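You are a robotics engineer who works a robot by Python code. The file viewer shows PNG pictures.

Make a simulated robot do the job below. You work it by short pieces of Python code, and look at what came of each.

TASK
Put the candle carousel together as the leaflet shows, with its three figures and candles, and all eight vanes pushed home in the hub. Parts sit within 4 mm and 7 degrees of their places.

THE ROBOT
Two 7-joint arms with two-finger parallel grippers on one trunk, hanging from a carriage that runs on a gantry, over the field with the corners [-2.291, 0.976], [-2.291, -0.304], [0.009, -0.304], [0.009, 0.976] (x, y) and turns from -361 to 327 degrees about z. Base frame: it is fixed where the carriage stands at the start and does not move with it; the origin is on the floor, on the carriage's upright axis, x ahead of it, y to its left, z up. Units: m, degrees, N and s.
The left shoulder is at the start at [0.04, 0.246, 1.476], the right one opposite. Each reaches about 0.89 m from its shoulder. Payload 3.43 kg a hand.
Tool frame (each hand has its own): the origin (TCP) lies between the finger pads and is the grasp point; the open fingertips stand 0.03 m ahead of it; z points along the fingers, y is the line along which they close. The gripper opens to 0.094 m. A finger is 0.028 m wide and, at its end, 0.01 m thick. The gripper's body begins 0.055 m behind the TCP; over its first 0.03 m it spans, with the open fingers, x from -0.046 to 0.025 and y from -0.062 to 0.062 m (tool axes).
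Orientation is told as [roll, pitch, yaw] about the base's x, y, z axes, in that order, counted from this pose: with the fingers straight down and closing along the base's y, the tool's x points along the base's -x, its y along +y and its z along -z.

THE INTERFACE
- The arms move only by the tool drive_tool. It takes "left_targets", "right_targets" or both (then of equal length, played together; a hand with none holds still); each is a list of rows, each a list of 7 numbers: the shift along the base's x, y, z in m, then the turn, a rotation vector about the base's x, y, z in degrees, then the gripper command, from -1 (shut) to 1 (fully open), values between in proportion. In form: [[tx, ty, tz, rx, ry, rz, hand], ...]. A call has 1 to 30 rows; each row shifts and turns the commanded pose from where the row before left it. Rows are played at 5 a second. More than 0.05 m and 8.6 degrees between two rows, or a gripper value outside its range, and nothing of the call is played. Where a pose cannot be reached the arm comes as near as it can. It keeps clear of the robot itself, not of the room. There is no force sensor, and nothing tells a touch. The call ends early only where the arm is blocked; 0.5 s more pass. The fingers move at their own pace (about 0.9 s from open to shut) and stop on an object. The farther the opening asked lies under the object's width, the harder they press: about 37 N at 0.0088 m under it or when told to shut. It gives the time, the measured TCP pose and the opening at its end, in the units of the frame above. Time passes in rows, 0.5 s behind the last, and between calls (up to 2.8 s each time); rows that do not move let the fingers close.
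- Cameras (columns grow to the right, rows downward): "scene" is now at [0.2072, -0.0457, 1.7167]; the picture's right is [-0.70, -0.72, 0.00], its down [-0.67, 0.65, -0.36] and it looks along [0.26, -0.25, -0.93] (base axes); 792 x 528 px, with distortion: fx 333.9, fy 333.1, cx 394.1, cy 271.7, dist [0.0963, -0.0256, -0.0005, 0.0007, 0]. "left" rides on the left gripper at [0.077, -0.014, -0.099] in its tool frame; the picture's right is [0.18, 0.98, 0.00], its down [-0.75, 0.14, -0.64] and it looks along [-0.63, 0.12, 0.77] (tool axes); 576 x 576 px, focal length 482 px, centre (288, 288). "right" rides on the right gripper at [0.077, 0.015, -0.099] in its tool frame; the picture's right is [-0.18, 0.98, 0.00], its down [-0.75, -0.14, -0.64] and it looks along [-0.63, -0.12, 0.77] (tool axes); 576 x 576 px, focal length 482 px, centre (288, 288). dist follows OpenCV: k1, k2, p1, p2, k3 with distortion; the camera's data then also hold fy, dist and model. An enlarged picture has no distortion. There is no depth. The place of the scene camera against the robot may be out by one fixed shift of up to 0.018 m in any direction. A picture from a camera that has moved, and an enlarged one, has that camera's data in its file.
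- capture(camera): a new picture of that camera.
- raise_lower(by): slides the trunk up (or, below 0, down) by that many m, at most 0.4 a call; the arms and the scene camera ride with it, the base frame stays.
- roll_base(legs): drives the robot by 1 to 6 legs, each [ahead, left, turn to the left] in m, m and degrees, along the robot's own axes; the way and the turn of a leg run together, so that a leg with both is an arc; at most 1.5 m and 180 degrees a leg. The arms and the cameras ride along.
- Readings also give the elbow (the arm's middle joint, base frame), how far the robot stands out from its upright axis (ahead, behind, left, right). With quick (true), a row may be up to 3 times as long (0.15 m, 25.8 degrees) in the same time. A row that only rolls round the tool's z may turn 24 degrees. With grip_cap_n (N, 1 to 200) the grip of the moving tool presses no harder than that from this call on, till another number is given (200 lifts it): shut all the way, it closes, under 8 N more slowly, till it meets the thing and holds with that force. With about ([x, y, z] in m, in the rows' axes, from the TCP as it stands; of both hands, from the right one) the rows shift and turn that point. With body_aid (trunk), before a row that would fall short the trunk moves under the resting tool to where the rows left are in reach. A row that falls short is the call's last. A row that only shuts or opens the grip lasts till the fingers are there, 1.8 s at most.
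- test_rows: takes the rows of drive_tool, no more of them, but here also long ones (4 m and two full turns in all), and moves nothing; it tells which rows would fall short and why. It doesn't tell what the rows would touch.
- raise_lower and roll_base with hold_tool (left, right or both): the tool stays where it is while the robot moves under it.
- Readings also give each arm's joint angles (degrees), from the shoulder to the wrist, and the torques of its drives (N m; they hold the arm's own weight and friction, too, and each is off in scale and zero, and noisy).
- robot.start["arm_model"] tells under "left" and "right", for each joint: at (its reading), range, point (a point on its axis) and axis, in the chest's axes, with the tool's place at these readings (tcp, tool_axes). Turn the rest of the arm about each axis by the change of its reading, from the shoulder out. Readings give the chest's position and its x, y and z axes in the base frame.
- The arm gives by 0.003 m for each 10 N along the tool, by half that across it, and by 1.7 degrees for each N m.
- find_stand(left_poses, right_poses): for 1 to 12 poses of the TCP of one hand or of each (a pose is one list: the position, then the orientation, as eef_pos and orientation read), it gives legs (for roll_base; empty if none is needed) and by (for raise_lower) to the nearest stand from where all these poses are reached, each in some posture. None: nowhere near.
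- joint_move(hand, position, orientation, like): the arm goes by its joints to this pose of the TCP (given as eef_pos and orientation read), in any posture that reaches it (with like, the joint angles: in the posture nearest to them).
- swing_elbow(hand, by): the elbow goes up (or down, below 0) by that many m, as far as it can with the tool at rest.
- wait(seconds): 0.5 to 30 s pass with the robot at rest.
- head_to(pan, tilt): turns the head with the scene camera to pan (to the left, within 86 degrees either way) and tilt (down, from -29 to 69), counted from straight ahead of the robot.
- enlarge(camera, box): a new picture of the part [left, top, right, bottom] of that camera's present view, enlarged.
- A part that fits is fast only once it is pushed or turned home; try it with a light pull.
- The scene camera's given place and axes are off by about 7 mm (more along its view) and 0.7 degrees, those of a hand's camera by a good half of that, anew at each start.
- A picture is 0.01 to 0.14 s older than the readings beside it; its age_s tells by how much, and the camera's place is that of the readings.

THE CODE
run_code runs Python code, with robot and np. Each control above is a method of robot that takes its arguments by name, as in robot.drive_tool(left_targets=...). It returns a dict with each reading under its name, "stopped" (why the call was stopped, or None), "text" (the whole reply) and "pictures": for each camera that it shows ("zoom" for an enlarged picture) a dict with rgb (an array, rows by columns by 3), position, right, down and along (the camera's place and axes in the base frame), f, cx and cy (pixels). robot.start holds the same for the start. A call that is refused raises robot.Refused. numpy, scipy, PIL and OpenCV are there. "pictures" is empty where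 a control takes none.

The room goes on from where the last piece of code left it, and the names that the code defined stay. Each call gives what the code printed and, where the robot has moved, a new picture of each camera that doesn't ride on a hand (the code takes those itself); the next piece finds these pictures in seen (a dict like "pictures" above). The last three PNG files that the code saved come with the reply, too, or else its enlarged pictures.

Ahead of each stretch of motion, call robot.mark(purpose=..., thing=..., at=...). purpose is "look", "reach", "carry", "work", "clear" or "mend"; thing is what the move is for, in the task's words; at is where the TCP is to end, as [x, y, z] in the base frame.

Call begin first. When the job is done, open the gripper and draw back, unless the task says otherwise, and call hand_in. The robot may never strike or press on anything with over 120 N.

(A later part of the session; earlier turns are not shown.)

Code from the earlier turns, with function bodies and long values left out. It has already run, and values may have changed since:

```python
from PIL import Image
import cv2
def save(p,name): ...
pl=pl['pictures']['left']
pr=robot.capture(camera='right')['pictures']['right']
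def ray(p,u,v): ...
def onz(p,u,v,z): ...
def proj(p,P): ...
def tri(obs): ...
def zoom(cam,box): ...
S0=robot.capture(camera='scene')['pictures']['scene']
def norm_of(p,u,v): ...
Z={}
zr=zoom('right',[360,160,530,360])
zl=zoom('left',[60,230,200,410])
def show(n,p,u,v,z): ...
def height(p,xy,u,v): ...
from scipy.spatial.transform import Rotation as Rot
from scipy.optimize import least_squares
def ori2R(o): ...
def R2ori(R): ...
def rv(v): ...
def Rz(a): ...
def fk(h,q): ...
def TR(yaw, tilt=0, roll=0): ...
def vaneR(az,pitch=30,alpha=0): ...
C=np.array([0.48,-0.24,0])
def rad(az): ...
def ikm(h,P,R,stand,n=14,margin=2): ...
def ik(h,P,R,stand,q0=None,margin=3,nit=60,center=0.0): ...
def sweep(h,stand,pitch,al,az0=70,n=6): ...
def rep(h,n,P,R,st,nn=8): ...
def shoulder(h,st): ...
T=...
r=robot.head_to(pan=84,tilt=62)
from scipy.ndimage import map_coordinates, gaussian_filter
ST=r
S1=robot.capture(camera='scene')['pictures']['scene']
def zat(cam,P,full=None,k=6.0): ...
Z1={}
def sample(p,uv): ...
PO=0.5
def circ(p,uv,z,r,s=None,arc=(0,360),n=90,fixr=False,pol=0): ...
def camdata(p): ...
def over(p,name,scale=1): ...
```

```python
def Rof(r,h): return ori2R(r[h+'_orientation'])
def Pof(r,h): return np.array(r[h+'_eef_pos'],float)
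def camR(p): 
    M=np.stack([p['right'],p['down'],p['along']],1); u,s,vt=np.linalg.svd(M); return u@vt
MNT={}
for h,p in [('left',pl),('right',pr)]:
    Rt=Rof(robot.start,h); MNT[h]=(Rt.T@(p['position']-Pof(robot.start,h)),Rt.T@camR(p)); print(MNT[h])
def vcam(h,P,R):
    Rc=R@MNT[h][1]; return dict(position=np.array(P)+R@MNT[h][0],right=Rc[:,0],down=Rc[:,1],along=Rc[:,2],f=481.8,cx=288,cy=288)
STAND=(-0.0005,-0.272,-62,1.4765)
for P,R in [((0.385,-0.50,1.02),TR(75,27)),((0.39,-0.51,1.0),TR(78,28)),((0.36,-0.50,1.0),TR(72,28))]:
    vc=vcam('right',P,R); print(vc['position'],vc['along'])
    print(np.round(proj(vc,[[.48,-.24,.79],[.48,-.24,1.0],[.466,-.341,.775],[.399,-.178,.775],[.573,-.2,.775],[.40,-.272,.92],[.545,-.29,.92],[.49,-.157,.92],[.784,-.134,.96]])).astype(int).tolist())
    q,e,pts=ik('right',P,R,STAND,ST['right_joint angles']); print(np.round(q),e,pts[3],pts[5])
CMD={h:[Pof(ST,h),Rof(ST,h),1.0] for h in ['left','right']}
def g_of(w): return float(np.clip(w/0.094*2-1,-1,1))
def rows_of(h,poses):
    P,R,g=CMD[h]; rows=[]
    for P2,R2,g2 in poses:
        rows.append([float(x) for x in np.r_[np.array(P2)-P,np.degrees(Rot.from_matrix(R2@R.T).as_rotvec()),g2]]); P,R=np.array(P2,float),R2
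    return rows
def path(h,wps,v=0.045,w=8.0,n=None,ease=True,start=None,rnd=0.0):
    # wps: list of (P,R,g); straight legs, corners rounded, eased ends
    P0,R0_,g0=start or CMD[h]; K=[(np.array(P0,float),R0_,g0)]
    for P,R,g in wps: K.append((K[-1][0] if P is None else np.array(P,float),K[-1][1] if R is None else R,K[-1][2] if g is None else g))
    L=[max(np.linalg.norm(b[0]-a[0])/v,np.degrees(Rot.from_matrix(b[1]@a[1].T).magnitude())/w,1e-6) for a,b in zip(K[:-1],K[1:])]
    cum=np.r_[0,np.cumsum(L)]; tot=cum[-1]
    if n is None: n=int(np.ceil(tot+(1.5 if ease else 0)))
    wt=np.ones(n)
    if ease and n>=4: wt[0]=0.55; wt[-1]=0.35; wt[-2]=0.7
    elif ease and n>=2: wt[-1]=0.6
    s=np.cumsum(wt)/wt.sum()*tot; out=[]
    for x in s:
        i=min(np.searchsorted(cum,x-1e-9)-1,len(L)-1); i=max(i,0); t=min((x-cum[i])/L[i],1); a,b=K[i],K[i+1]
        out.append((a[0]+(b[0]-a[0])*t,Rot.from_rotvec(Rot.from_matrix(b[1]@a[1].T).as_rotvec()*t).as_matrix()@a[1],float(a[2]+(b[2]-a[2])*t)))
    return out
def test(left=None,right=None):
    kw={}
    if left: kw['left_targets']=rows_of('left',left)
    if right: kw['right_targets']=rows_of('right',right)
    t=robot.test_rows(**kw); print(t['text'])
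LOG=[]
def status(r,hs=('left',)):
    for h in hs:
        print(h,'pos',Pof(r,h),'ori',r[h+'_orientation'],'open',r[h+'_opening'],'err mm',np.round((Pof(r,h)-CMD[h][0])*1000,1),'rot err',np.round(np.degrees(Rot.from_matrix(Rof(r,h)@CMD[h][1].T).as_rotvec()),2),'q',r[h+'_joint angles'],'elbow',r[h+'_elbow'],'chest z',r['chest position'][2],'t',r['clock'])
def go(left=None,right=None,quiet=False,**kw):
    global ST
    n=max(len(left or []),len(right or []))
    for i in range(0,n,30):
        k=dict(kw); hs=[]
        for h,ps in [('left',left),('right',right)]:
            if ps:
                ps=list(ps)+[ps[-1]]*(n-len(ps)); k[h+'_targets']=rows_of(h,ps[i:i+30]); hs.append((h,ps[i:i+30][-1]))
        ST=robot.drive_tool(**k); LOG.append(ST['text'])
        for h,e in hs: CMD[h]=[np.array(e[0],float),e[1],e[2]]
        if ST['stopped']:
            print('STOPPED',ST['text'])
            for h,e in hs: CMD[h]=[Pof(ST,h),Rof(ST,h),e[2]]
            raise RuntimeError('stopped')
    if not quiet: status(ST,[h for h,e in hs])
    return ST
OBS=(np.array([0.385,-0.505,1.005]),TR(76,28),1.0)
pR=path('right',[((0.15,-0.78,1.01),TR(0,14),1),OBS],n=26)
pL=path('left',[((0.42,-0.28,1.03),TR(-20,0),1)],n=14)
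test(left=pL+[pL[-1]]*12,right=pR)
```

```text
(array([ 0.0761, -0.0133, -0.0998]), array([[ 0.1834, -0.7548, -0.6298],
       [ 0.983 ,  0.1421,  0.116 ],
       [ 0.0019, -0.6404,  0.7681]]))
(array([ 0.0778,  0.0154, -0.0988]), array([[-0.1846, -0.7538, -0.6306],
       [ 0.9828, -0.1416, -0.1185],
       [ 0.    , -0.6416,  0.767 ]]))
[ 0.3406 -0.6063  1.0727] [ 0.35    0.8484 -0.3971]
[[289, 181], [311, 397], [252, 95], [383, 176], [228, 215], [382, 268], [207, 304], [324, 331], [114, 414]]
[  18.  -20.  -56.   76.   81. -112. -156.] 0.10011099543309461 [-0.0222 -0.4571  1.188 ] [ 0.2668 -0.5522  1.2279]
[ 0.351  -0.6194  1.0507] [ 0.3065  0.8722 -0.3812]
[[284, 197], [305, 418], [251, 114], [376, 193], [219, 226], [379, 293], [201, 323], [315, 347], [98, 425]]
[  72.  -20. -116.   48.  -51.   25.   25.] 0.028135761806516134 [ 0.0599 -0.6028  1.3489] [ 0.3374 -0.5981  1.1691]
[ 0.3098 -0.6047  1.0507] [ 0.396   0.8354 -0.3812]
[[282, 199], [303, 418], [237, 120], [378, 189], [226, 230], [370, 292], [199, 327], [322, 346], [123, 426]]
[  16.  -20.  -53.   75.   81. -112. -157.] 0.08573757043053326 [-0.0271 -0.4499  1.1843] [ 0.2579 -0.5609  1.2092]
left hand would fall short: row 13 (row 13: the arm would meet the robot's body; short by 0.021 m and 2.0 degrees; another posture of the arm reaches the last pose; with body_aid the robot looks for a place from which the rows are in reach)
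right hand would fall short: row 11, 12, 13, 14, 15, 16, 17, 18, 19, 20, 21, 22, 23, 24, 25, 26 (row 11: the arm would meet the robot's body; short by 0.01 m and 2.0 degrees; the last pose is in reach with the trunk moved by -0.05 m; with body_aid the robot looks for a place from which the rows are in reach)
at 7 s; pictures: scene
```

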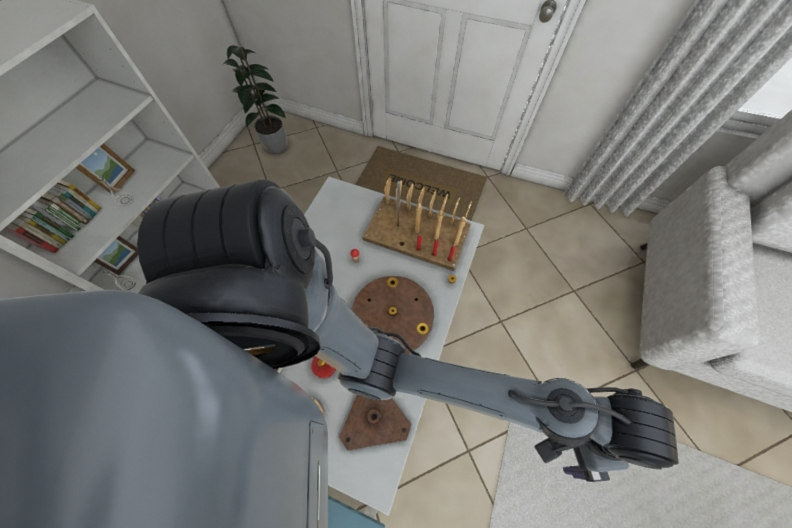

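```python
def obs_pose(h,O,T,psi,px=(300,215)):
    a=np.array(T)-np.array(O); a/=np.linalg.norm(a)
    d=np.array([px[0]-288,px[1]-288,481.8]); d/=np.linalg.norm(d)
    up=np.array([0,0,1.]); dn=up-a*(up@a); dn/=np.linalg.norm(dn); Rc=np.stack([np.cross(dn,a),dn,a],1)@Rz(psi)
    Rc=Rc@Rot.align_vectors([[0,0,1]],[d])[0].as_matrix()
    R=Rc@MNT[h][1].T; return np.array(O)-R@MNT[h][0],R
res=[]
for az in [225,240,250,260]:
  for dist,zc in [(0.40,1.08),(0.46,1.1),(0.40,1.16)]:
    for psi in [-150,-120,-90,-60,-30,0,30,60,90]:
        O=C+rad(az)*dist+[0,0,zc]; P,R=obs_pose('right',O,C+[0,0,0.88],psi)
        sols,b=ikm('right',P,R,STAND,n=4)
        if sols: res.append((az,dist,zc,psi,round(sols[0][0]),np.round(sols[0][1]).astype(int).tolist(),np.round(P,2).tolist(),np.round(R[:,2],2).tolist()))
for x in res:
    if x[4]>=6: print(x)
for wps in [[((0.5,-0.3,1.04),TR(-15,0),1)],[((0.55,-0.35,1.05),TR(-15,0),1),((0.784,-0.134,0.96),TR(0,0),1),((0.784,-0.134,1.02),TR(0,0),1),((0.48,-0.24,1.02),TR(0,0),1),((0.48,-0.24,0.97),TR(0,0),1),((0.40,-0.272,0.95),TR(0,0),1),((0.49,-0.157,0.97),TR(0,0),1)]]:
    test(left=wps)
```

```text
(225, 0.4, 1.08, -150, 43, [34, 20, -101, 82, 10, 31, -128], [0.26, -0.44, 1.01], [0.86, 0.51, 0.03])
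(225, 0.4, 1.08, -120, 33, [-4, 13, -47, 93, -33, 4, -139], [0.26, -0.43, 1.02], [0.94, 0.32, -0.13])
(225, 0.4, 1.08, -90, 40, [2, 20, -63, 104, -12, -16, -104], [0.27, -0.43, 1.03], [0.91, 0.18, -0.36])
(225, 0.4, 1.08, -60, 36, [3, 15, -60, 108, -19, -41, -75], [0.27, -0.43, 1.03], [0.79, 0.14, -0.6])
(225, 0.4, 1.08, -30, 35, [26, 12, -71, 104, -46, -47, -10], [0.28, -0.43, 1.04], [0.6, 0.21, -0.78])
(225, 0.4, 1.08, 60, 20, [59, -3, -93, 64, -63, 22, 81], [0.29, -0.45, 1.03], [0.14, 0.76, -0.63])
(225, 0.4, 1.08, 90, 6, [52, -10, -84, 40, -78, 33, 84], [0.29, -0.46, 1.02], [0.17, 0.9, -0.4])
(225, 0.46, 1.1, -150, 41, [32, 30, -94, 89, 2, 34, -131], [0.22, -0.48, 1.03], [0.86, 0.51, 0.05])
(225, 0.46, 1.1, -120, 43, [6, 29, -61, 101, -19, 10, -123], [0.22, -0.48, 1.04], [0.94, 0.32, -0.12])
(225, 0.46, 1.1, -90, 33, [-5, 24, -49, 111, -24, -16, -103], [0.22, -0.47, 1.05], [0.92, 0.18, -0.35])
(225, 0.46, 1.1, -60, 28, [20, 30, -74, 116, -18, -35, -54], [0.23, -0.47, 1.06], [0.8, 0.15, -0.59])
(225, 0.46, 1.1, -30, 30, [69, 19, -112, 114, -25, -30, 22], [0.24, -0.48, 1.06], [0.61, 0.21, -0.77])
(225, 0.4, 1.16, -150, 33, [26, 27, -79, 101, -16, 12, -139], [0.26, -0.45, 1.08], [0.85, 0.51, -0.11])
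(225, 0.4, 1.16, -120, 34, [-1, 20, -52, 110, -29, -13, -130], [0.26, -0.44, 1.08], [0.92, 0.3, -0.26])
(225, 0.4, 1.16, -90, 24, [61, 18, -123, 117, 21, -37, -64], [0.26, -0.44, 1.09], [0.87, 0.14, -0.47])
(225, 0.4, 1.16, -60, 26, [13, 15, -65, 118, -29, -58, -60], [0.27, -0.44, 1.1], [0.72, 0.07, -0.69])
(225, 0.4, 1.16, -30, 20, [54, 7, -86, 110, -64, -44, 32], [0.27, -0.44, 1.1], [0.51, 0.12, -0.85])
(225, 0.4, 1.16, 30, 19, [71, -1, -95, 88, -65, 4, 83], [0.28, -0.45, 1.1], [0.14, 0.48, -0.87])
(225, 0.4, 1.16, 60, 21, [74, -2, -103, 79, -56, 27, 103], [0.28, -0.46, 1.09], [0.07, 0.69, -0.72])
(225, 0.4, 1.16, 90, 19, [63, 0, -92, 69, -65, 34, 114], [0.28, -0.46, 1.08], [0.12, 0.85, -0.51])
(240, 0.4, 1.08, -150, 29, [41, 6, -93, 57, -15, 51, -133], [0.32, -0.49, 1.01], [0.69, 0.72, 0.03])
(240, 0.4, 1.08, -120, 37, [32, 14, -79, 76, -21, 24, -114], [0.32, -0.48, 1.02], [0.82, 0.55, -0.13])
(240, 0.4, 1.08, -90, 39, [52, 16, -108, 89, 3, 1, -65], [0.32, -0.48, 1.03], [0.84, 0.41, -0.36])
(240, 0.4, 1.08, -30, 21, [30, 0, -57, 83, -63, -37, -25], [0.34, -0.48, 1.04], [0.52, 0.35, -0.78])
(240, 0.4, 1.08, 0, 18, [57, -5, -84, 69, -64, -7, 22], [0.34, -0.48, 1.04], [0.28, 0.45, -0.85])
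(240, 0.46, 1.1, -150, 36, [43, 13, -89, 61, -21, 54, -135], [0.29, -0.54, 1.03], [0.69, 0.72, 0.05])
(240, 0.46, 1.1, -120, 41, [28, 18, -65, 78, -35, 25, -119], [0.29, -0.53, 1.04], [0.83, 0.55, -0.12])
(240, 0.46, 1.1, -90, 41, [21, 18, -55, 91, -41, -3, -93], [0.29, -0.53, 1.05], [0.84, 0.42, -0.35])
(240, 0.46, 1.1, -60, 45, [52, 22, -92, 98, -24, -10, -37], [0.3, -0.53, 1.06], [0.73, 0.35, -0.59])
(240, 0.46, 1.1, 0, 8, [52, 1, -70, 72, -76, -13, 15], [0.31, -0.54, 1.06], [0.29, 0.46, -0.84])
(240, 0.46, 1.1, 30, 10, [69, -11, -94, 47, -74, 23, 37], [0.32, -0.54, 1.06], [0.08, 0.62, -0.78])
(240, 0.4, 1.16, -150, 28, [38, 13, -72, 75, -41, 29, -144], [0.32, -0.5, 1.08], [0.69, 0.71, -0.11])
(240, 0.4, 1.16, -120, 40, [28, 17, -64, 91, -37, 4, -116], [0.32, -0.49, 1.08], [0.81, 0.52, -0.26])
(240, 0.4, 1.16, -90, 35, [19, 12, -53, 100, -45, -23, -92], [0.32, -0.49, 1.09], [0.81, 0.36, -0.47])
(240, 0.4, 1.16, -60, 37, [50, 14, -84, 102, -39, -29, -33], [0.32, -0.49, 1.1], [0.68, 0.26, -0.69])
(240, 0.4, 1.16, -30, 22, [58, 3, -82, 93, -62, -26, 8], [0.33, -0.49, 1.1], [0.46, 0.25, -0.85])
(250, 0.4, 1.08, -120, 11, [34, -12, -35, 29, -73, 11, -160], [0.37, -0.51, 1.02], [0.72, 0.68, -0.13])
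(250, 0.4, 1.08, -90, 32, [50, 9, -97, 73, -15, 17, -72], [0.37, -0.5, 1.03], [0.75, 0.55, -0.36])
(250, 0.4, 1.08, -60, 29, [54, 6, -93, 78, -30, 0, -42], [0.37, -0.5, 1.03], [0.66, 0.46, -0.6])
(250, 0.4, 1.08, -30, 12, [83, -11, -129, 74, -14, 13, 21], [0.38, -0.5, 1.04], [0.45, 0.44, -0.78])
(250, 0.46, 1.1, -150, 13, [50, -10, -106, 22, -1, 81, -114], [0.35, -0.57, 1.03], [0.56, 0.83, 0.05])
(250, 0.46, 1.1, -120, 31, [53, 8, -100, 59, -8, 47, -94], [0.35, -0.56, 1.04], [0.72, 0.69, -0.12])
(250, 0.46, 1.1, -90, 37, [57, 14, -100, 75, -13, 23, -66], [0.35, -0.56, 1.05], [0.75, 0.55, -0.35])
(250, 0.46, 1.1, -60, 29, [39, 7, -60, 75, -55, -9, -62], [0.35, -0.56, 1.06], [0.66, 0.47, -0.59])
(250, 0.46, 1.1, -30, 19, [51, 0, -68, 67, -65, -11, -26], [0.36, -0.56, 1.06], [0.46, 0.45, -0.77])
(250, 0.4, 1.16, -90, 22, [24, -1, -42, 80, -62, -21, -102], [0.36, -0.51, 1.09], [0.73, 0.49, -0.47])
(250, 0.4, 1.16, -60, 23, [36, 0, -56, 84, -61, -29, -58], [0.37, -0.51, 1.1], [0.62, 0.37, -0.69])
(250, 0.4, 1.16, -30, 19, [65, -4, -85, 77, -60, -11, -5], [0.38, -0.51, 1.1], [0.41, 0.33, -0.85])
(260, 0.4, 1.08, -90, 16, [53, -7, -90, 45, -34, 33, -85], [0.41, -0.52, 1.03], [0.65, 0.67, -0.36])
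(260, 0.46, 1.1, -90, 19, [66, -4, -121, 48, 7, 45, -46], [0.4, -0.58, 1.05], [0.65, 0.68, -0.35])
(260, 0.46, 1.1, -60, 19, [72, -4, -114, 57, -18, 31, -30], [0.41, -0.57, 1.06], [0.57, 0.58, -0.59])
(260, 0.46, 1.1, -30, 6, [70, -17, -99, 36, -54, 27, -26], [0.42, -0.57, 1.06], [0.37, 0.52, -0.77])
(260, 0.4, 1.16, -120, 18, [61, -5, -98, 48, -26, 47, -103], [0.41, -0.53, 1.08], [0.58, 0.77, -0.26])
(260, 0.4, 1.16, -90, 24, [63, 1, -95, 66, -29, 22, -72], [0.41, -0.53, 1.09], [0.64, 0.61, -0.47])
(260, 0.4, 1.16, -60, 19, [63, -4, -86, 67, -47, 3, -49], [0.42, -0.52, 1.1], [0.55, 0.47, -0.69])
(260, 0.4, 1.16, -30, 7, [69, -16, -85, 52, -63, 1, -23], [0.43, -0.52, 1.1], [0.35, 0.39, -0.85])
left hand would fall short: row 1 (row 1: the arm would meet the robot's body; short by 0.122 m and 14.0 degrees; another posture of the arm reaches the last pose; with body_aid the robot looks for a place from which the rows are in reach)
left hand would fall short: row 1, 2, 3, 4, 5, 6, 7 (row 1: the arm would meet the robot's body; short by 0.172 m and 21.0 degrees; another posture of the arm reaches the last pose; with body_aid the robot looks for a place from which the rows are in reach)
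at 7 s; pictures: scene
```

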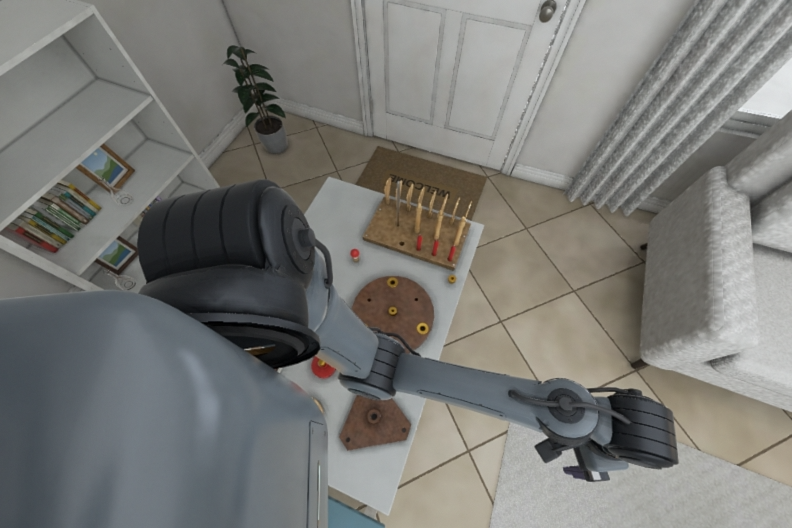

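```python
for tilt in [0,10,20]:
    print('tilt',tilt)
    test(left=[((0.5,-0.52,1.05),TR(-35,tilt),1),((0.66,-0.3,1.05),TR(-10,tilt),1),((0.784,-0.134,0.96),TR(0,tilt),1),((0.784,-0.134,1.02),TR(0,tilt),1),((0.6,-0.2,1.02),TR(0,tilt),1),((0.48,-0.24,1.02),TR(0,tilt),1),((0.48,-0.24,0.97),TR(0,tilt),1),((0.40,-0.272,0.95),TR(0,tilt),1),((0.49,-0.157,0.97),TR(0,tilt),1)])
for az,ps in [(250,-60),(250,-75),(245,-60),(240,-60)]:
    P,R=obs_pose('right',C+rad(az)*0.44+[0,0,1.09],C+[0,0,0.88],ps)
    print(az,ps,P,R2ori(R)); test(right=[((0.15,-0.80,1.03),TR(-20,30),1),(P,R,1)])
```

```text
tilt 0
left hand would fall short: row 2, 3, 4, 5, 6, 7, 8 (row 2: the arm would meet the robot's body; short by 0.225 m and 21.0 degrees; another posture of the arm reaches the last pose; with body_aid the robot looks for a place from which the rows are in reach)
tilt 10
left hand would fall short: row 6, 8, 9 (row 6: the arm would meet the robot's body; short by 0.06 m and 0.0 degrees; another posture of the arm reaches the last pose; with body_aid the robot looks for a place from which the rows are in reach)
tilt 20
left hand would fall short: row 6, 7 (row 6: the arm would meet the robot's body; short by 0.114 m and 0.0 degrees; another posture of the arm reaches the last pose; with body_aid the robot looks for a place from which the rows are in reach)
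250 -60 [ 0.3584 -0.5381  1.0464] [-54.0655  -1.3801 124.3892]
right hand would fall short: row 2 (row 2: the arm would meet the other arm; short by 0.087 m and 35.0 degrees; the last pose is in reach with the trunk moved by -0.3 m; with body_aid the robot looks for a place from which the rows are in reach)
250 -75 [ 0.3555 -0.5387  1.0431] [-61.3723  10.0284 130.326 ]
right hand would fall short: row 2 (row 2: the arm would meet the other arm; short by 0.067 m and 30.0 degrees; the last pose is in reach with the trunk moved by 0.15 m; with body_aid the robot looks for a place from which the rows are in reach)
245 -60 [ 0.3329 -0.5264  1.0464] [-54.0655  -1.3801 119.3892]
right hand would fall short: row 2 (row 2: the arm would meet the other arm; short by 0.038 m and 15.0 degrees; the last pose is in reach with the trunk moved by 0.05 m; with body_aid the robot looks for a place from which the rows are in reach)
240 -60 [ 0.3085 -0.5125  1.0464] [-54.0655  -1.3801 114.3892]
right hand would fall short: row 2 (row 2: the arm would meet the other arm; short by 0.021 m and 8.0 degrees; the last pose is in reach with the trunk moved by 0.05 m; with body_aid the robot looks for a place from which the rows are in reach)
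at 7 s; pictures: scene
```

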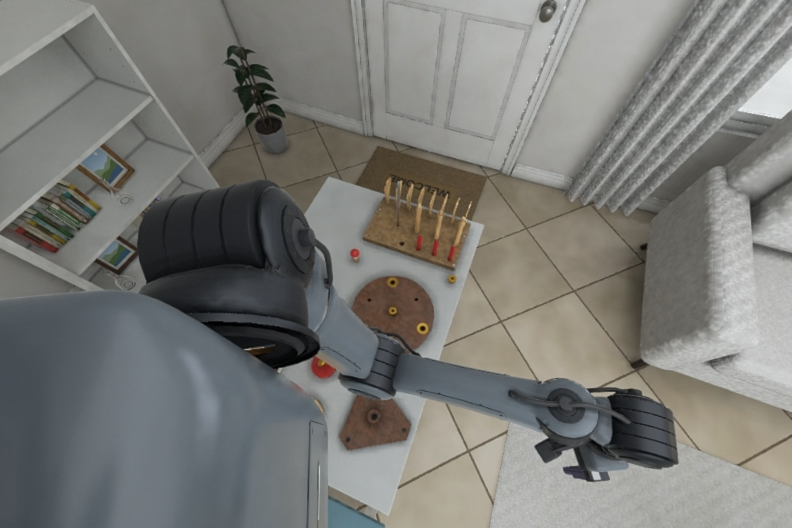

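```python
def swivel_family(h,P,R,st,n=40):
    sols,b=ikm(h,P,R,st,n=n,margin=1)
    out=[]
    for m,q,pts in sols:
        ec=Rz(-st[2])@(pts[3]-[st[0],st[1],0]); out.append((round(pts[3][2],3),np.round(q).astype(int).tolist(),np.round(pts[3],2).tolist(),np.round(ec[:2],2).tolist(),round(m)))
    return sorted(out)
for P,R in [((0.48,-0.24,1.02),TR(0,0)),((0.48,-0.24,1.02),TR(0,10)),((0.784,-0.134,0.96),TR(0,0))]:
    print(P)
    for o in swivel_family('left',P,R,STAND,n=24): print('  ',o)
```

```text
(0.48, -0.24, 1.02)
   (np.float64(1.155), [-10, -22, 56, 128, -14, -104, 17], [0.13, -0.2, 1.15], [-0.0, 0.14], 1)
   (np.float64(1.157), [-24, -9, 35, 127, 28, -105, 0], [0.15, -0.11, 1.16], [-0.07, 0.21], 10)
   (np.float64(1.165), [-28, 2, 25, 126, 51, -107, -8], [0.19, -0.06, 1.16], [-0.09, 0.27], 8)
   (np.float64(1.183), [-31, 15, 14, 124, 74, -111, -16], [0.25, -0.02, 1.18], [-0.1, 0.34], 4)
   (np.float64(1.186), [-31, 17, 13, 124, 77, -112, -17], [0.26, -0.02, 1.19], [-0.1, 0.35], 3)
   (np.float64(1.187), [-31, 18, 13, 124, 78, -112, -17], [0.27, -0.02, 1.19], [-0.1, 0.36], 3)
   (np.float64(1.324), [-45, 54, 24, 124, -82, -35, 162], [0.43, 0.04, 1.32], [-0.07, 0.53], 2)
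   (np.float64(1.328), [-45, 55, 24, 124, -81, -34, 162], [0.44, 0.04, 1.33], [-0.07, 0.53], 3)
   (np.float64(1.334), [-46, 57, 24, 124, -80, -34, 163], [0.44, 0.04, 1.33], [-0.07, 0.54], 4)
   (np.float64(1.39), [-57, 68, 24, 125, -67, -29, 166], [0.48, 0.03, 1.39], [-0.04, 0.57], 6)
   (np.float64(1.453), [92, 99, -136, 126, -52, -25, 171], [0.52, -0.01, 1.45], [0.01, 0.58], 1)
   (np.float64(1.453), [92, 99, -136, 126, -52, -25, 171], [0.52, -0.01, 1.45], [0.01, 0.58], 1)
   (np.float64(1.453), [92, 99, -136, 126, -52, -25, 171], [0.52, -0.01, 1.45], [0.01, 0.58], 1)
   (np.float64(1.453), [92, 99, -136, 126, -52, -25, 171], [0.52, -0.01, 1.45], [0.01, 0.58], 1)
   (np.float64(1.562), [-57, 128, -22, 128, -6, -18, -171], [0.56, -0.23, 1.56], [0.22, 0.52], 1)
   (np.float64(1.562), [-57, 128, -22, 128, -6, -18, -171], [0.56, -0.23, 1.56], [0.22, 0.52], 1)
   (np.float64(1.562), [-57, 128, -22, 128, -5, -18, -171], [0.56, -0.23, 1.56], [0.22, 0.52], 1)
   (np.float64(1.562), [-57, 128, -22, 128, -5, -18, -171], [0.56, -0.23, 1.56], [0.22, 0.52], 1)
   (np.float64(1.564), [-60, 133, -23, 128, 0, -18, -169], [0.56, -0.25, 1.56], [0.25, 0.5], 3)
(0.48, -0.24, 1.02)
   (np.float64(1.167), [-21, -22, 48, 131, -12, -92, 22], [0.1, -0.16, 1.17], [-0.06, 0.14], 1)
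   (np.float64(1.167), [-21, -22, 48, 131, -12, -92, 22], [0.1, -0.16, 1.17], [-0.06, 0.14], 1)
   (np.float64(1.167), [-21, -22, 48, 131, -12, -92, 22], [0.1, -0.16, 1.17], [-0.06, 0.14], 1)
   (np.float64(1.167), [-21, -22, 48, 131, -11, -92, 22], [0.1, -0.16, 1.17], [-0.06, 0.14], 1)
   (np.float64(1.167), [-21, -22, 48, 131, -11, -92, 22], [0.1, -0.16, 1.17], [-0.06, 0.14], 1)
   (np.float64(1.167), [-21, -22, 48, 131, -11, -92, 22], [0.1, -0.16, 1.17], [-0.06, 0.14], 1)
   (np.float64(1.168), [-23, -20, 44, 131, -4, -91, 19], [0.1, -0.14, 1.17], [-0.07, 0.15], 3)
   (np.float64(1.169), [-26, -17, 39, 131, 8, -91, 13], [0.11, -0.12, 1.17], [-0.08, 0.16], 6)
   (np.float64(1.169), [-24, -19, 42, 131, 0, -91, 17], [0.1, -0.14, 1.17], [-0.07, 0.15], 4)
   (np.float64(1.17), [-27, -15, 36, 131, 14, -92, 10], [0.11, -0.11, 1.17], [-0.09, 0.17], 8)
   (np.float64(1.171), [-30, -9, 28, 131, 34, -92, 0], [0.13, -0.08, 1.17], [-0.1, 0.21], 13)
   (np.float64(1.174), [-32, 1, 19, 130, 58, -94, -11], [0.18, -0.05, 1.17], [-0.11, 0.26], 14)
   (np.float64(1.184), [-33, 13, 10, 128, 81, -98, -19], [0.24, -0.02, 1.18], [-0.11, 0.33], 3)
   (np.float64(1.185), [-33, 13, 10, 128, 81, -98, -19], [0.24, -0.02, 1.18], [-0.11, 0.33], 3)
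   (np.float64(1.299), [-44, 47, 24, 128, -82, -50, 161], [0.4, 0.05, 1.3], [-0.09, 0.5], 2)
   (np.float64(1.313), [62, -22, 110, 128, 73, -46, -130], [0.28, -0.49, 1.31], [0.32, 0.15], 1)
   (np.float64(1.37), [-54, 63, 20, 129, -67, -44, 166], [0.46, 0.04, 1.37], [-0.06, 0.55], 6)
   (np.float64(1.418), [-65, 75, 23, 130, -56, -41, 170], [0.5, 0.01, 1.42], [-0.02, 0.58], 1)
   (np.float64(1.542), [-57, 121, -16, 131, -16, -34, -171], [0.57, -0.19, 1.54], [0.2, 0.54], 1)
   (np.float64(1.542), [-57, 121, -16, 131, -16, -34, -171], [0.57, -0.19, 1.54], [0.2, 0.54], 1)
(0.784, -0.134, 0.96)
   (np.float64(1.195), [11, 27, 66, 59, -4, -88, -2], [0.43, -0.17, 1.2], [0.11, 0.43], 27)
   (np.float64(1.195), [12, 27, 65, 59, 1, -88, -7], [0.43, -0.17, 1.2], [0.11, 0.42], 27)
   (np.float64(1.195), [12, 27, 65, 59, 4, -88, -10], [0.43, -0.17, 1.2], [0.11, 0.42], 27)
   (np.float64(1.196), [11, 27, 66, 58, -10, -88, 2], [0.43, -0.17, 1.2], [0.11, 0.43], 27)
   (np.float64(1.196), [11, 27, 66, 59, -7, -88, 0], [0.43, -0.17, 1.2], [0.11, 0.43], 27)
   (np.float64(1.199), [10, 28, 67, 57, -20, -87, 12], [0.43, -0.16, 1.2], [0.1, 0.43], 28)
   (np.float64(1.202), [15, 27, 62, 56, 27, -86, -30], [0.44, -0.19, 1.2], [0.13, 0.42], 29)
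   (np.float64(1.207), [17, 28, 61, 54, 36, -85, -39], [0.44, -0.19, 1.21], [0.14, 0.43], 30)
   (np.float64(1.22), [22, 29, 62, 49, 50, -81, -53], [0.46, -0.21, 1.22], [0.16, 0.44], 34)
   (np.float64(1.243), [29, 32, 67, 42, 62, -73, -69], [0.48, -0.22, 1.24], [0.18, 0.45], 22)
   (np.float64(1.257), [4, 45, 52, 39, -66, -66, 64], [0.48, -0.1, 1.26], [0.08, 0.5], 18)
   (np.float64(1.297), [44, 37, 92, 34, 72, -41, -93], [0.52, -0.24, 1.3], [0.21, 0.48], 12)
   (np.float64(1.299), [2, 56, 25, 34, -72, -39, 82], [0.51, -0.09, 1.3], [0.08, 0.53], 12)
   (np.float64(1.323), [3, 62, 3, 35, -70, -21, 94], [0.52, -0.08, 1.32], [0.08, 0.55], 14)
   (np.float64(1.33), [3, 64, -3, 37, -69, -15, 97], [0.52, -0.08, 1.33], [0.08, 0.55], 15)
   (np.float64(1.341), [5, 67, -13, 38, -67, -8, 102], [0.53, -0.08, 1.34], [0.08, 0.56], 17)
   (np.float64(1.346), [5, 68, -18, 39, -66, -4, 105], [0.53, -0.08, 1.35], [0.08, 0.56], 18)
at 7 s; pictures: none, as the robot has not moved
```

```python
import re
def cur_stand():
    c=ST['chest position']; a=np.array(ST['chest axes']); return (c[0],c[1],ST['robot x, y, heading'][2],c[2])
def tost(st,wps):
    cs=cur_stand(); Rr=Rz(cs[2]-st[2])
    return [(Rr@(np.array(P,float)-[st[0],st[1],st[3]])+[cs[0],cs[1],cs[3]],Rr@R,g) for P,R,g in wps]
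def tshort(left=None,right=None):
    kw={}
    if left: kw['left_targets']=rows_of('left',left)
    if right: kw['right_targets']=rows_of('right',right)
    t=robot.test_rows(**kw)['text']; return re.sub(r'; with body_aid[^)]*','',t)
for st in [(0,-0.3,-30,1.44),(0,-0.3,-40,1.44),(0,-0.272,-40,1.44),(0,-0.272,-40,1.476),(0,-0.272,-48,1.476),(0,-0.15,-62,1.476),(0,-0.15,-62,1.44)]:
  for tilt in [5,15]:
    R=TR(-5,tilt)
    W=[((0.62,-0.35,1.05),TR(-20,tilt),1),((0.784,-0.134,0.96),R,1),((0.784,-0.134,1.02),R,1),((0.48,-0.24,1.02),R,1),((0.48,-0.24,0.97),R,1),((0.40,-0.272,0.97),R,1),((0.49,-0.157,0.97),R,1),((0.70,-0.25,1.0),R,1),((0.787,-0.343,0.895),TR(-15,tilt),1),((0.787,-0.343,1.0),TR(-15,tilt),1),((0.545,-0.29,0.95),R,1)]
    print(st,tilt,tshort(left=tost(st,W)))
```

```text
(0, -0.3, -30, 1.44) 5 left hand would fall short: row 9, 10 (row 9: the arm is stretched; short by 0.045 m and 2.0 degrees; another posture of the arm reaches the last pose)
(0, -0.3, -30, 1.44) 15 left hand would fall short: row 9 (row 9: the arm is stretched; short by 0.016 m and 1.0 degrees; another posture of the arm reaches the last pose)
(0, -0.3, -40, 1.44) 5 left hand would fall short: row 1, 2, 4, 5, 9 (row 1: the arm would meet the robot's body; short by 0.131 m and 10.0 degrees; another posture of the arm reaches the last pose)
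(0, -0.3, -40, 1.44) 15 left hand would fall short: row 7 (row 7: the arm would meet the robot's body; short by 0.024 m and 0.0 degrees; another posture of the arm reaches the last pose)
(0, -0.272, -40, 1.44) 5 left hand would fall short: row 4, 9 (row 4: the arm would meet the robot's body; short by 0.046 m and 0.0 degrees; another posture of the arm reaches the last pose)
(0, -0.272, -40, 1.44) 15 every row is in reach
(0, -0.272, -40, 1.476) 5 left hand would fall short: row 9, 10 (row 9: the arm is stretched; short by 0.034 m and 2.0 degrees; another posture of the arm reaches the last pose)
(0, -0.272, -40, 1.476) 15 left hand would fall short: row 9 (row 9: the arm is stretched; short by 0.008 m and 0.0 degrees; another posture of the arm reaches the last pose)
(0, -0.272, -48, 1.476) 5 left hand would fall short: row 7, 9 (row 7: the arm would meet the robot's body; short by 0.093 m and 0.0 degrees; another posture of the arm reaches the last pose)
(0, -0.272, -48, 1.476) 15 left hand would fall short: row 7 (row 7: the arm would meet the robot's body; short by 0.024 m and 0.0 degrees; another posture of the arm reaches the last pose)
(0, -0.15, -62, 1.476) 5 left hand would fall short: row 7, 9 (row 7: the arm would meet the robot's body; short by 0.009 m and 0.0 degrees; another posture of the arm reaches the last pose)
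(0, -0.15, -62, 1.476) 15 every row is in reach
(0, -0.15, -62, 1.44) 5 left hand would fall short: row 7 (row 7: the arm would meet the robot's body; short by 0.083 m and 0.0 degrees; another posture of the arm reaches the last pose)
(0, -0.15, -62, 1.44) 15 every row is in reach
at 7 s; pictures: scene
```

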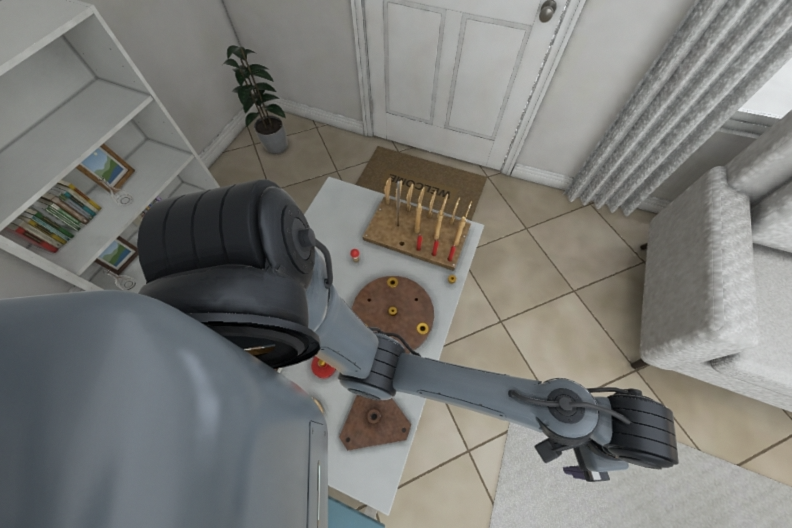

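```python
for hd in [-30,-35]:
  for tilt in [0,8]:
    R=TR(-5,tilt); st=(0,-0.272,hd,1.476)
    W=[((0.50,-0.33,1.04),TR(-20,tilt),1),((0.784,-0.134,0.96),R,1),((0.784,-0.134,1.02),R,1),((0.48,-0.24,1.02),R,1),((0.48,-0.24,0.97),R,1),((0.48,-0.24,1.05),R,1),((0.30,-0.15,0.95),R,1),((0.266,-0.117,0.81),R,1),((0.198,-0.30,0.80),R,1),((0.3,-0.30,0.95),R,1),((0.48,-0.24,1.03),R,1)]
    print(st,tilt,tshort(left=tost(st,W)))
  for cz in [1.40,1.36]:
    tilt=12; R=TR(-10,tilt); st=(0,-0.272,hd,cz)
    W=[((0.62,-0.35,1.0),TR(-20,tilt),1),((0.787,-0.343,0.895),TR(-15,tilt),1),((0.787,-0.343,1.0),TR(-15,tilt),1),((0.545,-0.29,0.95),R,1),((0.787,-0.204,0.895),R,1),((0.49,-0.157,0.97),R,1),((0.787,-0.27,0.895),R,1),((0.40,-0.272,0.97),R,1)]
    print(st,tilt,tshort(left=tost(st,W)))
st=(0,-0.272,-33,1.476)
for az,ps in [(265,-30),(265,-60),(255,-30),(255,0),(255,-60)]:
    P,R=obs_pose('right',C+rad(az)*0.42+[0,0,1.08],C+[0,0,0.88],ps)
    print(az,ps,P,R[:,2],tshort(left=tost(st,[((0.6,-0.25,1.05),TR(0,0),1)]*2+[((0.48,-0.24,1.02),TR(0,0),1)]),right=tost(st,[((0.32,-0.75,1.03),TR(10,15),1),(P,R,1),(P,R,1)])))
```

```text
(0, -0.272, -30, 1.476) 0 left hand would fall short: row 2 (row 2: the arm is stretched; short by 0.005 m and 0.0 degrees; another posture of the arm reaches the last pose)
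(0, -0.272, -30, 1.476) 8 every row is in reach
(0, -0.272, -30, 1.4) 12 left hand would fall short: row 2 (row 2: the arm is stretched; short by 0.018 m and 0.0 degrees; another posture of the arm reaches the last pose)
(0, -0.272, -30, 1.36) 12 left hand would fall short: row 6, 7 (row 6: the arm would meet the robot's body; short by 0.064 m and 0.0 degrees; another posture of the arm reaches the last pose)
(0, -0.272, -35, 1.476) 0 left hand would fall short: row 11 (row 11: the arm would meet the robot's body; short by 0.049 m and 0.0 degrees; another posture of the arm reaches the last pose)
(0, -0.272, -35, 1.476) 8 left hand would fall short: row 11 (row 11: the arm would meet the robot's body; short by 0.019 m and 0.0 degrees; another posture of the arm reaches the last pose)
(0, -0.272, -35, 1.4) 12 every row is in reach
(0, -0.272, -35, 1.36) 12 left hand would fall short: row 6, 7 (row 6: the arm would meet the robot's body; short by 0.087 m and 0.0 degrees; another posture of the arm reaches the last pose)
265 -30 [ 0.449  -0.5381  1.0406] [ 0.3268  0.5557 -0.7644] right hand would fall short: row 2, 3 (row 2: the arm would meet the robot's body; short by 0.216 m and 92.0 degrees; another posture of the arm reaches the last pose)
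265 -60 [ 0.4415 -0.5395  1.0365] [ 0.5164  0.6244 -0.5861] every row is in reach
255 -30 [ 0.3977 -0.5282  1.0406] [ 0.4184  0.4905 -0.7644] right hand would fall short: row 2, 3 (row 2: the arm would meet the robot's body; short by 0.205 m and 84.0 degrees; another posture of the arm reaches the last pose)
255 0 [ 0.4062 -0.5304  1.0409] [ 0.1612  0.524  -0.8363] right hand would fall short: row 2, 3 (row 2: the arm would meet the robot's body; short by 0.174 m and 55.0 degrees; another posture of the arm reaches the last pose)
255 -60 [ 0.39   -0.5282  1.0365] [ 0.6169  0.5252 -0.5861] every row is in reach
at 7 s; pictures: scene
```

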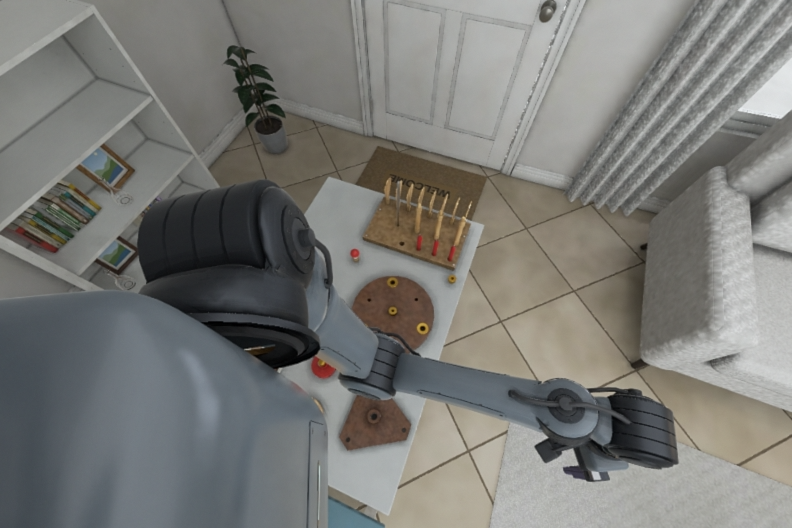

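```python
robot.mark(purpose='reach',thing='shaft',at=[0.784,-0.134,0.97])
r=robot.roll_base(legs=[[0,0,30]])
ST=robot.head_to(pan=50,tilt=62); print(ST['text'])
CMD={h:[Pof(ST,h),Rof(ST,h),1.0] for h in ['left','right']}
```

```text
clock: 10.1
left_eef_pos: [0.4282, -0.4469, 1.0557]
left_orientation: [-0.1, 0.0, -32.3]
left_opening: 0.0937
left_joint angles: [10.7, -4.3, -21.3, 98.6, -0.1, -110.1, 21.8]
left_joint torques: [11.1, -3.82, 1.14, 8.77, 0.07, 0.05, -0.09]
left_elbow: [0.222, -0.1647, 1.1485]
right_eef_pos: [0.1849, -0.9084, 1.0027]
right_orientation: [0.1, 0.0, -32.2]
right_opening: 0.0942
right_joint angles: [16.8, 7.1, 21.4, 81.4, 1.9, -99.6, -24.4]
right_joint torques: [14.95, 7.61, 0.4, 10.55, -0.03, 0.05, -0.02]
right_elbow: [-0.0218, -0.6146, 1.1613]
trunk travel left (down, up): [-0.629, 0.152]
robot x, y, heading: [-0.0037, -0.2708, -32.3]
stands out: [0.549, 0.094, 0.308, 0.502]
chest position: [-0.0005, -0.2717, 1.4768]
chest axes: [[0.8453, -0.5343, 0.0], [0.5343, 0.8453, 0.0], [0.0, 0.0, 1.0]]
head pan, tilt: [49.9, 62.1]
at 10 s; pictures: scene
```

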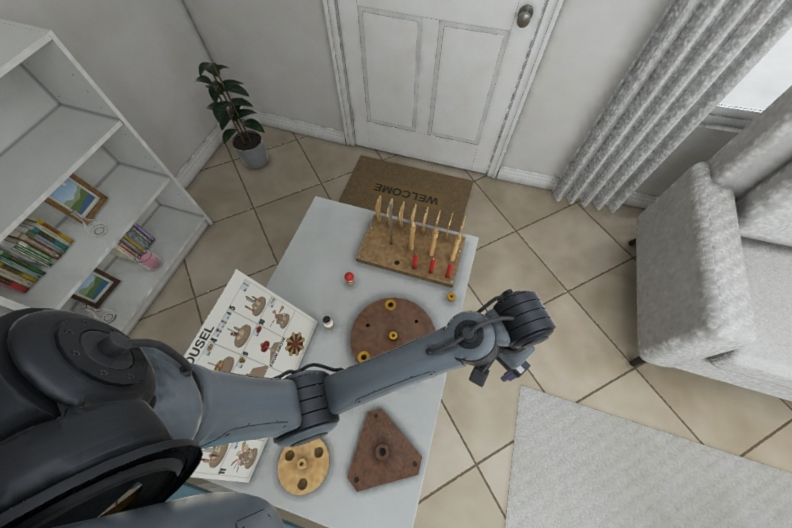

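```python
SH=[]  # shots
def shot(cam):
    r=robot.capture(camera=cam); p=r['pictures'][cam]; p['_shot']=len(SH); p['_cam']=cam
    SH.append(dict(cam=cam,full=p,pos=np.array(p['position']),R=camR(p),st=ST,cmd={h:list(CMD[h]) for h in CMD})); return p
def zs(full,P,k=6.0):
    z=zat(full['_cam'],P,full,k); z['_shot']=full['_shot']; z['_cam']=full['_cam']; return z
def reg(cam,full,others,st):
    SH.append(dict(cam=cam,full=full,pos=np.array(full['position']),R=camR(full),st=st,cmd=None))
    for p in [full]+list(others): p['_shot']=len(SH)-1; p['_cam']=cam
reg('scene',S0,Z.values(),robot.start); reg('left',pl,[zl],robot.start); reg('right',pr,[zr],robot.start); reg('scene',S1,Z1.values(),None)
S2=shot('scene'); Z2={'near':zs(S2,[0.15,-0.22,0.76],4),'tt':zs(S2,[0.117,-0.126,0.76]),'rack':zs(S2,[0.78,-0.2,0.85]),'fig':zs(S2,[0.54,-0.09,0.78]),'leaf':zs(S2,[0.3,0.1,0.82],3)}
OBS=obs_pose('right',C+rad(260)*0.43+[0,0,1.08],C+[0,0,0.88],-60); print(OBS)
pL=path('left',[((0.44,-0.26,1.03),TR(-10,0),1)],n=8)
pR=path('right',[((0.30,-0.76,1.03),TR(0,15),1)],n=8)
print(tshort(pL,pR))
robot.mark(purpose='reach',thing='shaft',at=[0.784,-0.134,0.97])
go(pL,pR)
L1=shot('left'); save(L1,'a.png'); save(Z2['near'],'b.png'); save(Z2['leaf'],'c.png')
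```

```text
(array([ 0.4138, -0.5444,  1.0375]), array([[ 0.6994, -0.4316,  0.5697],
       [-0.7141, -0.3886,  0.5822],
       [-0.0299, -0.814 , -0.58  ]]))
every row is in reach
left pos [ 0.4418 -0.2602  1.0286] ori [0.1, -0.1, -9.8] open 0.0937 err mm [ 1.8 -0.2 -1.4] rot err [ 0.08 -0.12  0.2 ] q [-9.6, 2.7, -3.0, 117.6, 6.8, -107.9, 19.5] elbow [0.1514, -0.0579, 1.1342] chest z 1.4768 t 12.1
right pos [ 0.3004 -0.7599  1.0316] ori [0.0, -14.9, -0.3] open 0.0942 err mm [0.4 0.1 1.6] rot err [ 0.   0.1 -0.3] q [9.8, -9.2, 14.2, 97.5, -8.9, -94.4, -37.0] elbow [0.0008, -0.508, 1.1539] chest z 1.4768 t 12.1
at 12 s; pictures: scene, a.png, b.png, c.png
```

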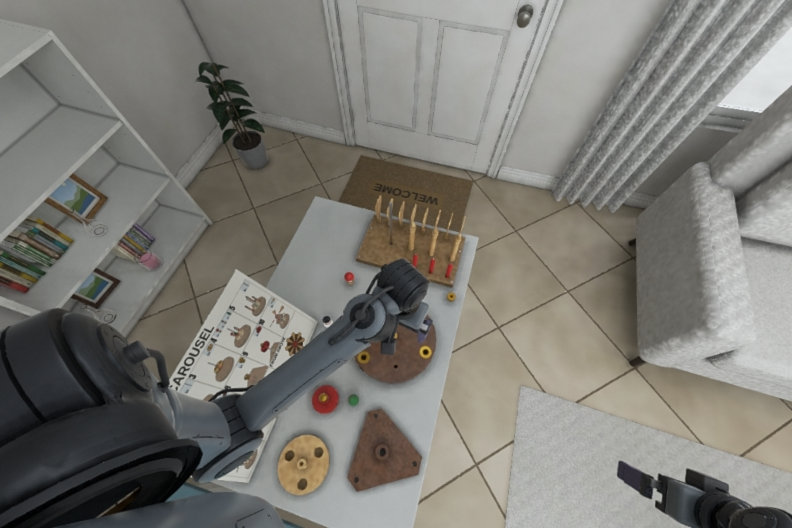

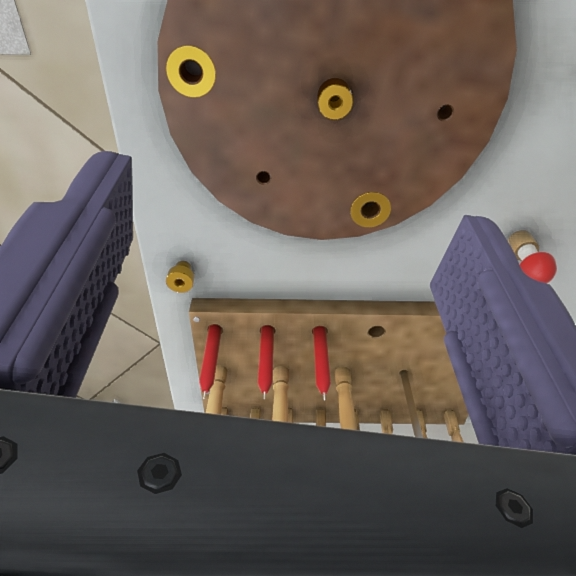

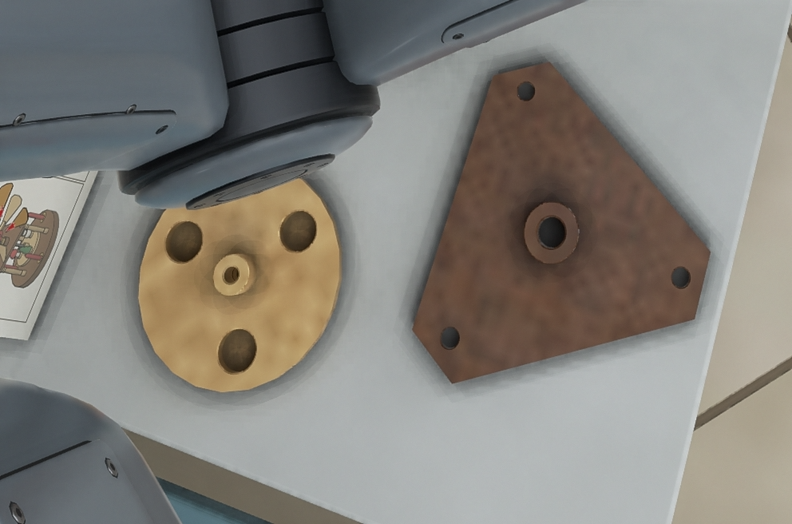

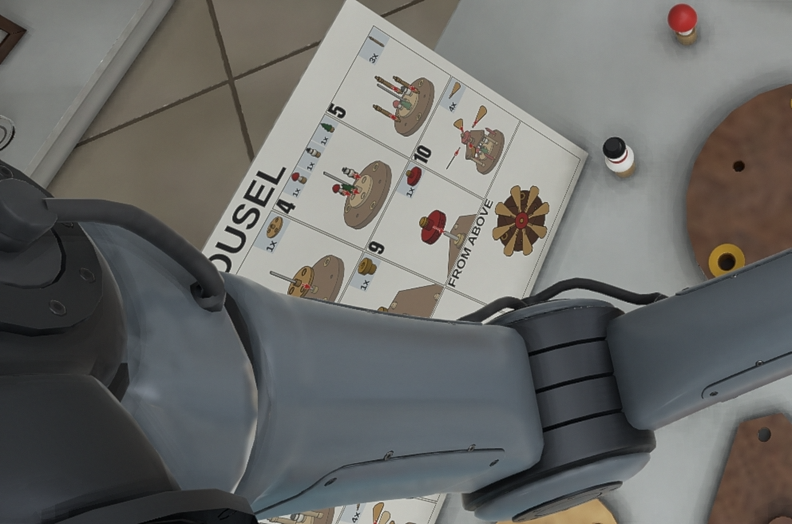

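```python
S3=shot('scene'); print(camdata(S2)); print(camdata(S3)); print(camdata(L1))
Rt=Rof(ST,'left'); print(Rt.T@(L1['position']-Pof(ST,'left')), Rt.T@camR(L1))
Z3={'near':zs(S3,[0.27,-0.17,0.76]),'tt':zs(S3,[0.117,-0.126,0.76]),'top':zs(S3,[0.198,-0.3,0.76])}
LM={'b0':[0.4795,-0.2402,0.79],'hA':[0.5452,-0.2913,0.775],'hB':[0.4016,-0.2723,0.775],'hC':[0.49,-0.1573,0.775],'kA':[0.5735,-0.2014,0.775],'kB':[0.4663,-0.3413,0.775],'kC':[0.3988,-0.1784,0.775],
'bush':[0.6569,-0.3724,0.775],'empty':[0.7202,-0.1742,0.775],'s1':onz(Z['rackR'],546,365,.775),'s2':onz(Z['rackL'],322,501,.775),'s3':onz(Z['rackL'],183,348,.775),'s4':onz(Z1['rack'],691,363,.775)}
RAD={'b0':0.0115,'hA':0.0055,'hB':0.0055,'hC':0.0055,'kA':0.0165,'kB':0.0165,'kC':0.0165,'bush':0.013,'empty':0.0085,'s1':0.003,'s2':0.003,'s3':0.003,'s4':0.003}
OB=[]
def addobs(p,name,uv,sig=0.5): 
    global OB
    OB=[o for o in OB if not(o[0]==p['_shot'] and o[1]==name)]
    d=ray(p,*uv); Rc=np.stack([p['right'],p['down'],p['along']],1); c=np.linalg.solve(Rc,d); OB.append((p['_shot'],name,c[0]/c[2],c[1]/c[2],sig/p['f']))
def meas(p,name,uv,z=None,r=None,sig=0.5,**kw):
    c=circ(p,uv,LM[name][2] if z is None else z,r or RAD[name],**kw); addobs(p,name,c['uv'],sig)
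    print(name,np.round(c['uv'],1),c['X'],'r %.2f mad %.2f'%(c['r']*1000,c['mad'])); return c
for n,uv in [('b0',(396,237)),('hA',(383,96)),('hB',(552,311)),('hC',(260,343)),('kA',(216,172)),('kB',(559,135)),('kC',(418,444))]: meas(Z['base'],n,uv,s=0.0015)
meas(Z['rackR'],'bush',(624,409),s=0.002); meas(Z['rackR'],'s1',(546,365)); meas(Z['rackL'],'s2',(322,501)); meas(Z['rackL'],'s3',(183,348)); meas(Z['rackL'],'empty',(495,327),s=0.0015)
print('S1')
for n,uv in [('b0',(404,255)),('hA',(545,188)),('hC',(264,191)),('kA',(403,85)),('kB',(583,360)),('bush',(759,62))]: meas(Z1['base'],n,uv,s=0.0015)
for n,uv in [('s2',(108,357)),('s3',(189,202)),('s4',(691,363)),('empty',(320,405))]: meas(Z1['rack'],n,uv,s=0.0012)
print('L1')
ZL1={}
def zpx(full,uv,k=6.0):
    H,W=full['rgb'].shape[:2]; w,h=W/k,H/k; l=min(max(uv[0]-w/2,0),W-w); t=min(max(uv[1]-h/2,0),H-h)
    z=zoom(full['_cam'],[l,t,l+w,t+h]); z['_shot']=full['_shot']; z['_cam']=full['_cam']; return z
def tozoom(full,z,uv): return proj(z,full['position']+ray(full,*uv))[0]
for n,uv in [('b0',(335,102)),('hA',(263,177)),('hC',(445,112)),('kA',(370,210)),('kB',(191,71)),('bush',(179,281)),('empty',(376,331)),('s1',(196,320))]:
    z=zpx(L1,uv); ZL1[n]=z; meas(z,n,tozoom(L1,z,uv),s=0.0015,sig=1)
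def mosaic(ps,name,size=288,cols=4):
    ims=[]
    for p in ps:
        im=p['rgb'].copy()
        for E in p.get('_ov',[]):
            for u,v in E:
                if np.isfinite(u) and abs(u)<1e4 and abs(v)<1e4: cv2.circle(im,(int(u),int(v)),1,(0,255,255),-1)
        ims.append(cv2.resize(im,(int(size*im.shape[1]/im.shape[0]),size),interpolation=cv2.INTER_AREA))
    rows=[np.hstack(ims[i:i+cols]) for i in range(0,len(ims),cols)]; W=max(r.shape[1] for r in rows)
    Image.fromarray(np.vstack([np.pad(r,((0,0),(0,W-r.shape[1]),(0,0))) for r in rows])).save(name)
mosaic(ZL1.values(),'a.png'); save(Z3['near'],'b.png')
```

```text
{'position': array([ 0.208 , -0.3339,  1.7249]), 'right': array([ 0.3029, -0.953 ,  0.    ]), 'down': array([-0.8419, -0.2676, -0.4685]), 'along': array([ 0.4465,  0.1419, -0.8834]), 'f': 333.9, 'cx': 394.1, 'cy': 271.7, 'fy': 333.1, 'dist': array([ 0.0963, -0.0256, -0.0005,  0.0007,  0.    ]), 'model': 'radial', 'age_s': 0.04}
{'position': array([ 0.208 , -0.3339,  1.7249]), 'right': array([ 0.3028, -0.9531,  0.0001]), 'down': array([-0.842 , -0.2675, -0.4685]), 'along': array([ 0.4466,  0.1418, -0.8834]), 'f': 333.9, 'cx': 394.1, 'cy': 271.7, 'fy': 333.1, 'dist': array([ 0.0963, -0.0256, -0.0005,  0.0007,  0.    ]), 'model': 'radial', 'age_s': 0.035}
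{'position': array([ 0.3637, -0.2605,  1.1277]), 'right': array([-0.0144,  0.9999, -0.0012]), 'down': array([0.7658, 0.0117, 0.643 ]), 'along': array([ 0.6429,  0.0084, -0.7659]), 'f': 481.8, 'cx': 288.0, 'cy': 288.0, 'age_s': 0.027}
[ 0.0767 -0.0134 -0.0993] [[ 0.1844 -0.7537 -0.6308]
 [ 0.9829  0.143   0.1163]
 [ 0.0025 -0.6414  0.7672]]
b0 [396.7 237.7] [ 0.4791 -0.2402  0.79  ] r 11.62 mad 0.09
hA [383.2  96.7] [ 0.5449 -0.2912  0.775 ] r 5.48 mad 0.19
hB [552.  310.9] [ 0.4017 -0.2723  0.775 ] r 5.75 mad 0.18
hC [261.3 343.9] [ 0.4893 -0.1575  0.775 ] r 5.57 mad 0.16
kA [216.8 172.6] [ 0.5729 -0.2015  0.775 ] r 16.82 mad 0.10
kB [559.2 135.7] [ 0.466  -0.3411  0.775 ] r 16.80 mad 0.08
kC [418.4 444.8] [ 0.3985 -0.1783  0.775 ] r 16.83 mad 0.08
bush [624.7 408.8] [ 0.6568 -0.3728  0.775 ] r 12.62 mad 0.19
s1 [546.4 364.5] [ 0.7065 -0.3609  0.775 ] r 3.10 mad 0.11
s2 [322.4 501. ] [ 0.7047 -0.0503  0.775 ] r 3.03 mad 0.13
s3 [183.3 348.3] [ 0.8236 -0.0499  0.775 ] r 3.05 mad 0.14
empty [495.7 328.6] [ 0.7192 -0.1739  0.775 ] r 8.57 mad 0.12
S1
b0 [404.6 255.2] [ 0.482  -0.2441  0.79  ] r 11.79 mad 0.11
hA [544.6 189.5] [ 0.5479 -0.2952  0.775 ] r 5.33 mad 0.14
hC [264.7 192. ] [ 0.4926 -0.1617  0.775 ] r 5.41 mad 0.12
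kA [403.7  85.1] [ 0.5763 -0.2052  0.775 ] r 16.90 mad 0.10
kB [583.1 360.7] [ 0.4688 -0.3446  0.775 ] r 16.84 mad 0.07
bush [760.   62.3] [ 0.66   -0.3765  0.775 ] r 12.63 mad 0.25
s2 [108.6 356.9] [ 0.7085 -0.0552  0.775 ] r 3.12 mad 0.16
s3 [189.8 201.9] [ 0.8282 -0.0546  0.775 ] r 3.03 mad 0.15
s4 [692.  362.8] [ 0.8292 -0.3653  0.775 ] r 3.05 mad 0.15
empty [320.4 406.1] [ 0.7228 -0.1795  0.775 ] r 8.59 mad 0.11
L1
b0 [290.7 289.9] [ 0.4791 -0.2264  0.79  ] r 11.76 mad 0.06
hA [292.8 290.1] [ 0.5443 -0.2777  0.775 ] r 5.24 mad 0.01
hC [289.1 290.9] [ 0.4904 -0.1441  0.775 ] r 5.25 mad 0.01
kA [292.  290.3] [ 0.5734 -0.1883  0.775 ] r 16.88 mad 0.02
kB [287.9 296.1] [ 0.4652 -0.3269  0.775 ] r 16.80 mad 0.03
bush [289.9 297.5] [ 0.6547 -0.3597  0.775 ] r 12.80 mad 0.05
empty [291.  290.9] [ 0.7171 -0.1643  0.775 ] r 8.43 mad 0.02
s1 [290.6 286.6] [ 0.7032 -0.3487  0.775 ] r 3.12 mad 0.04
at 12 s; pictures: a.png, b.png
```

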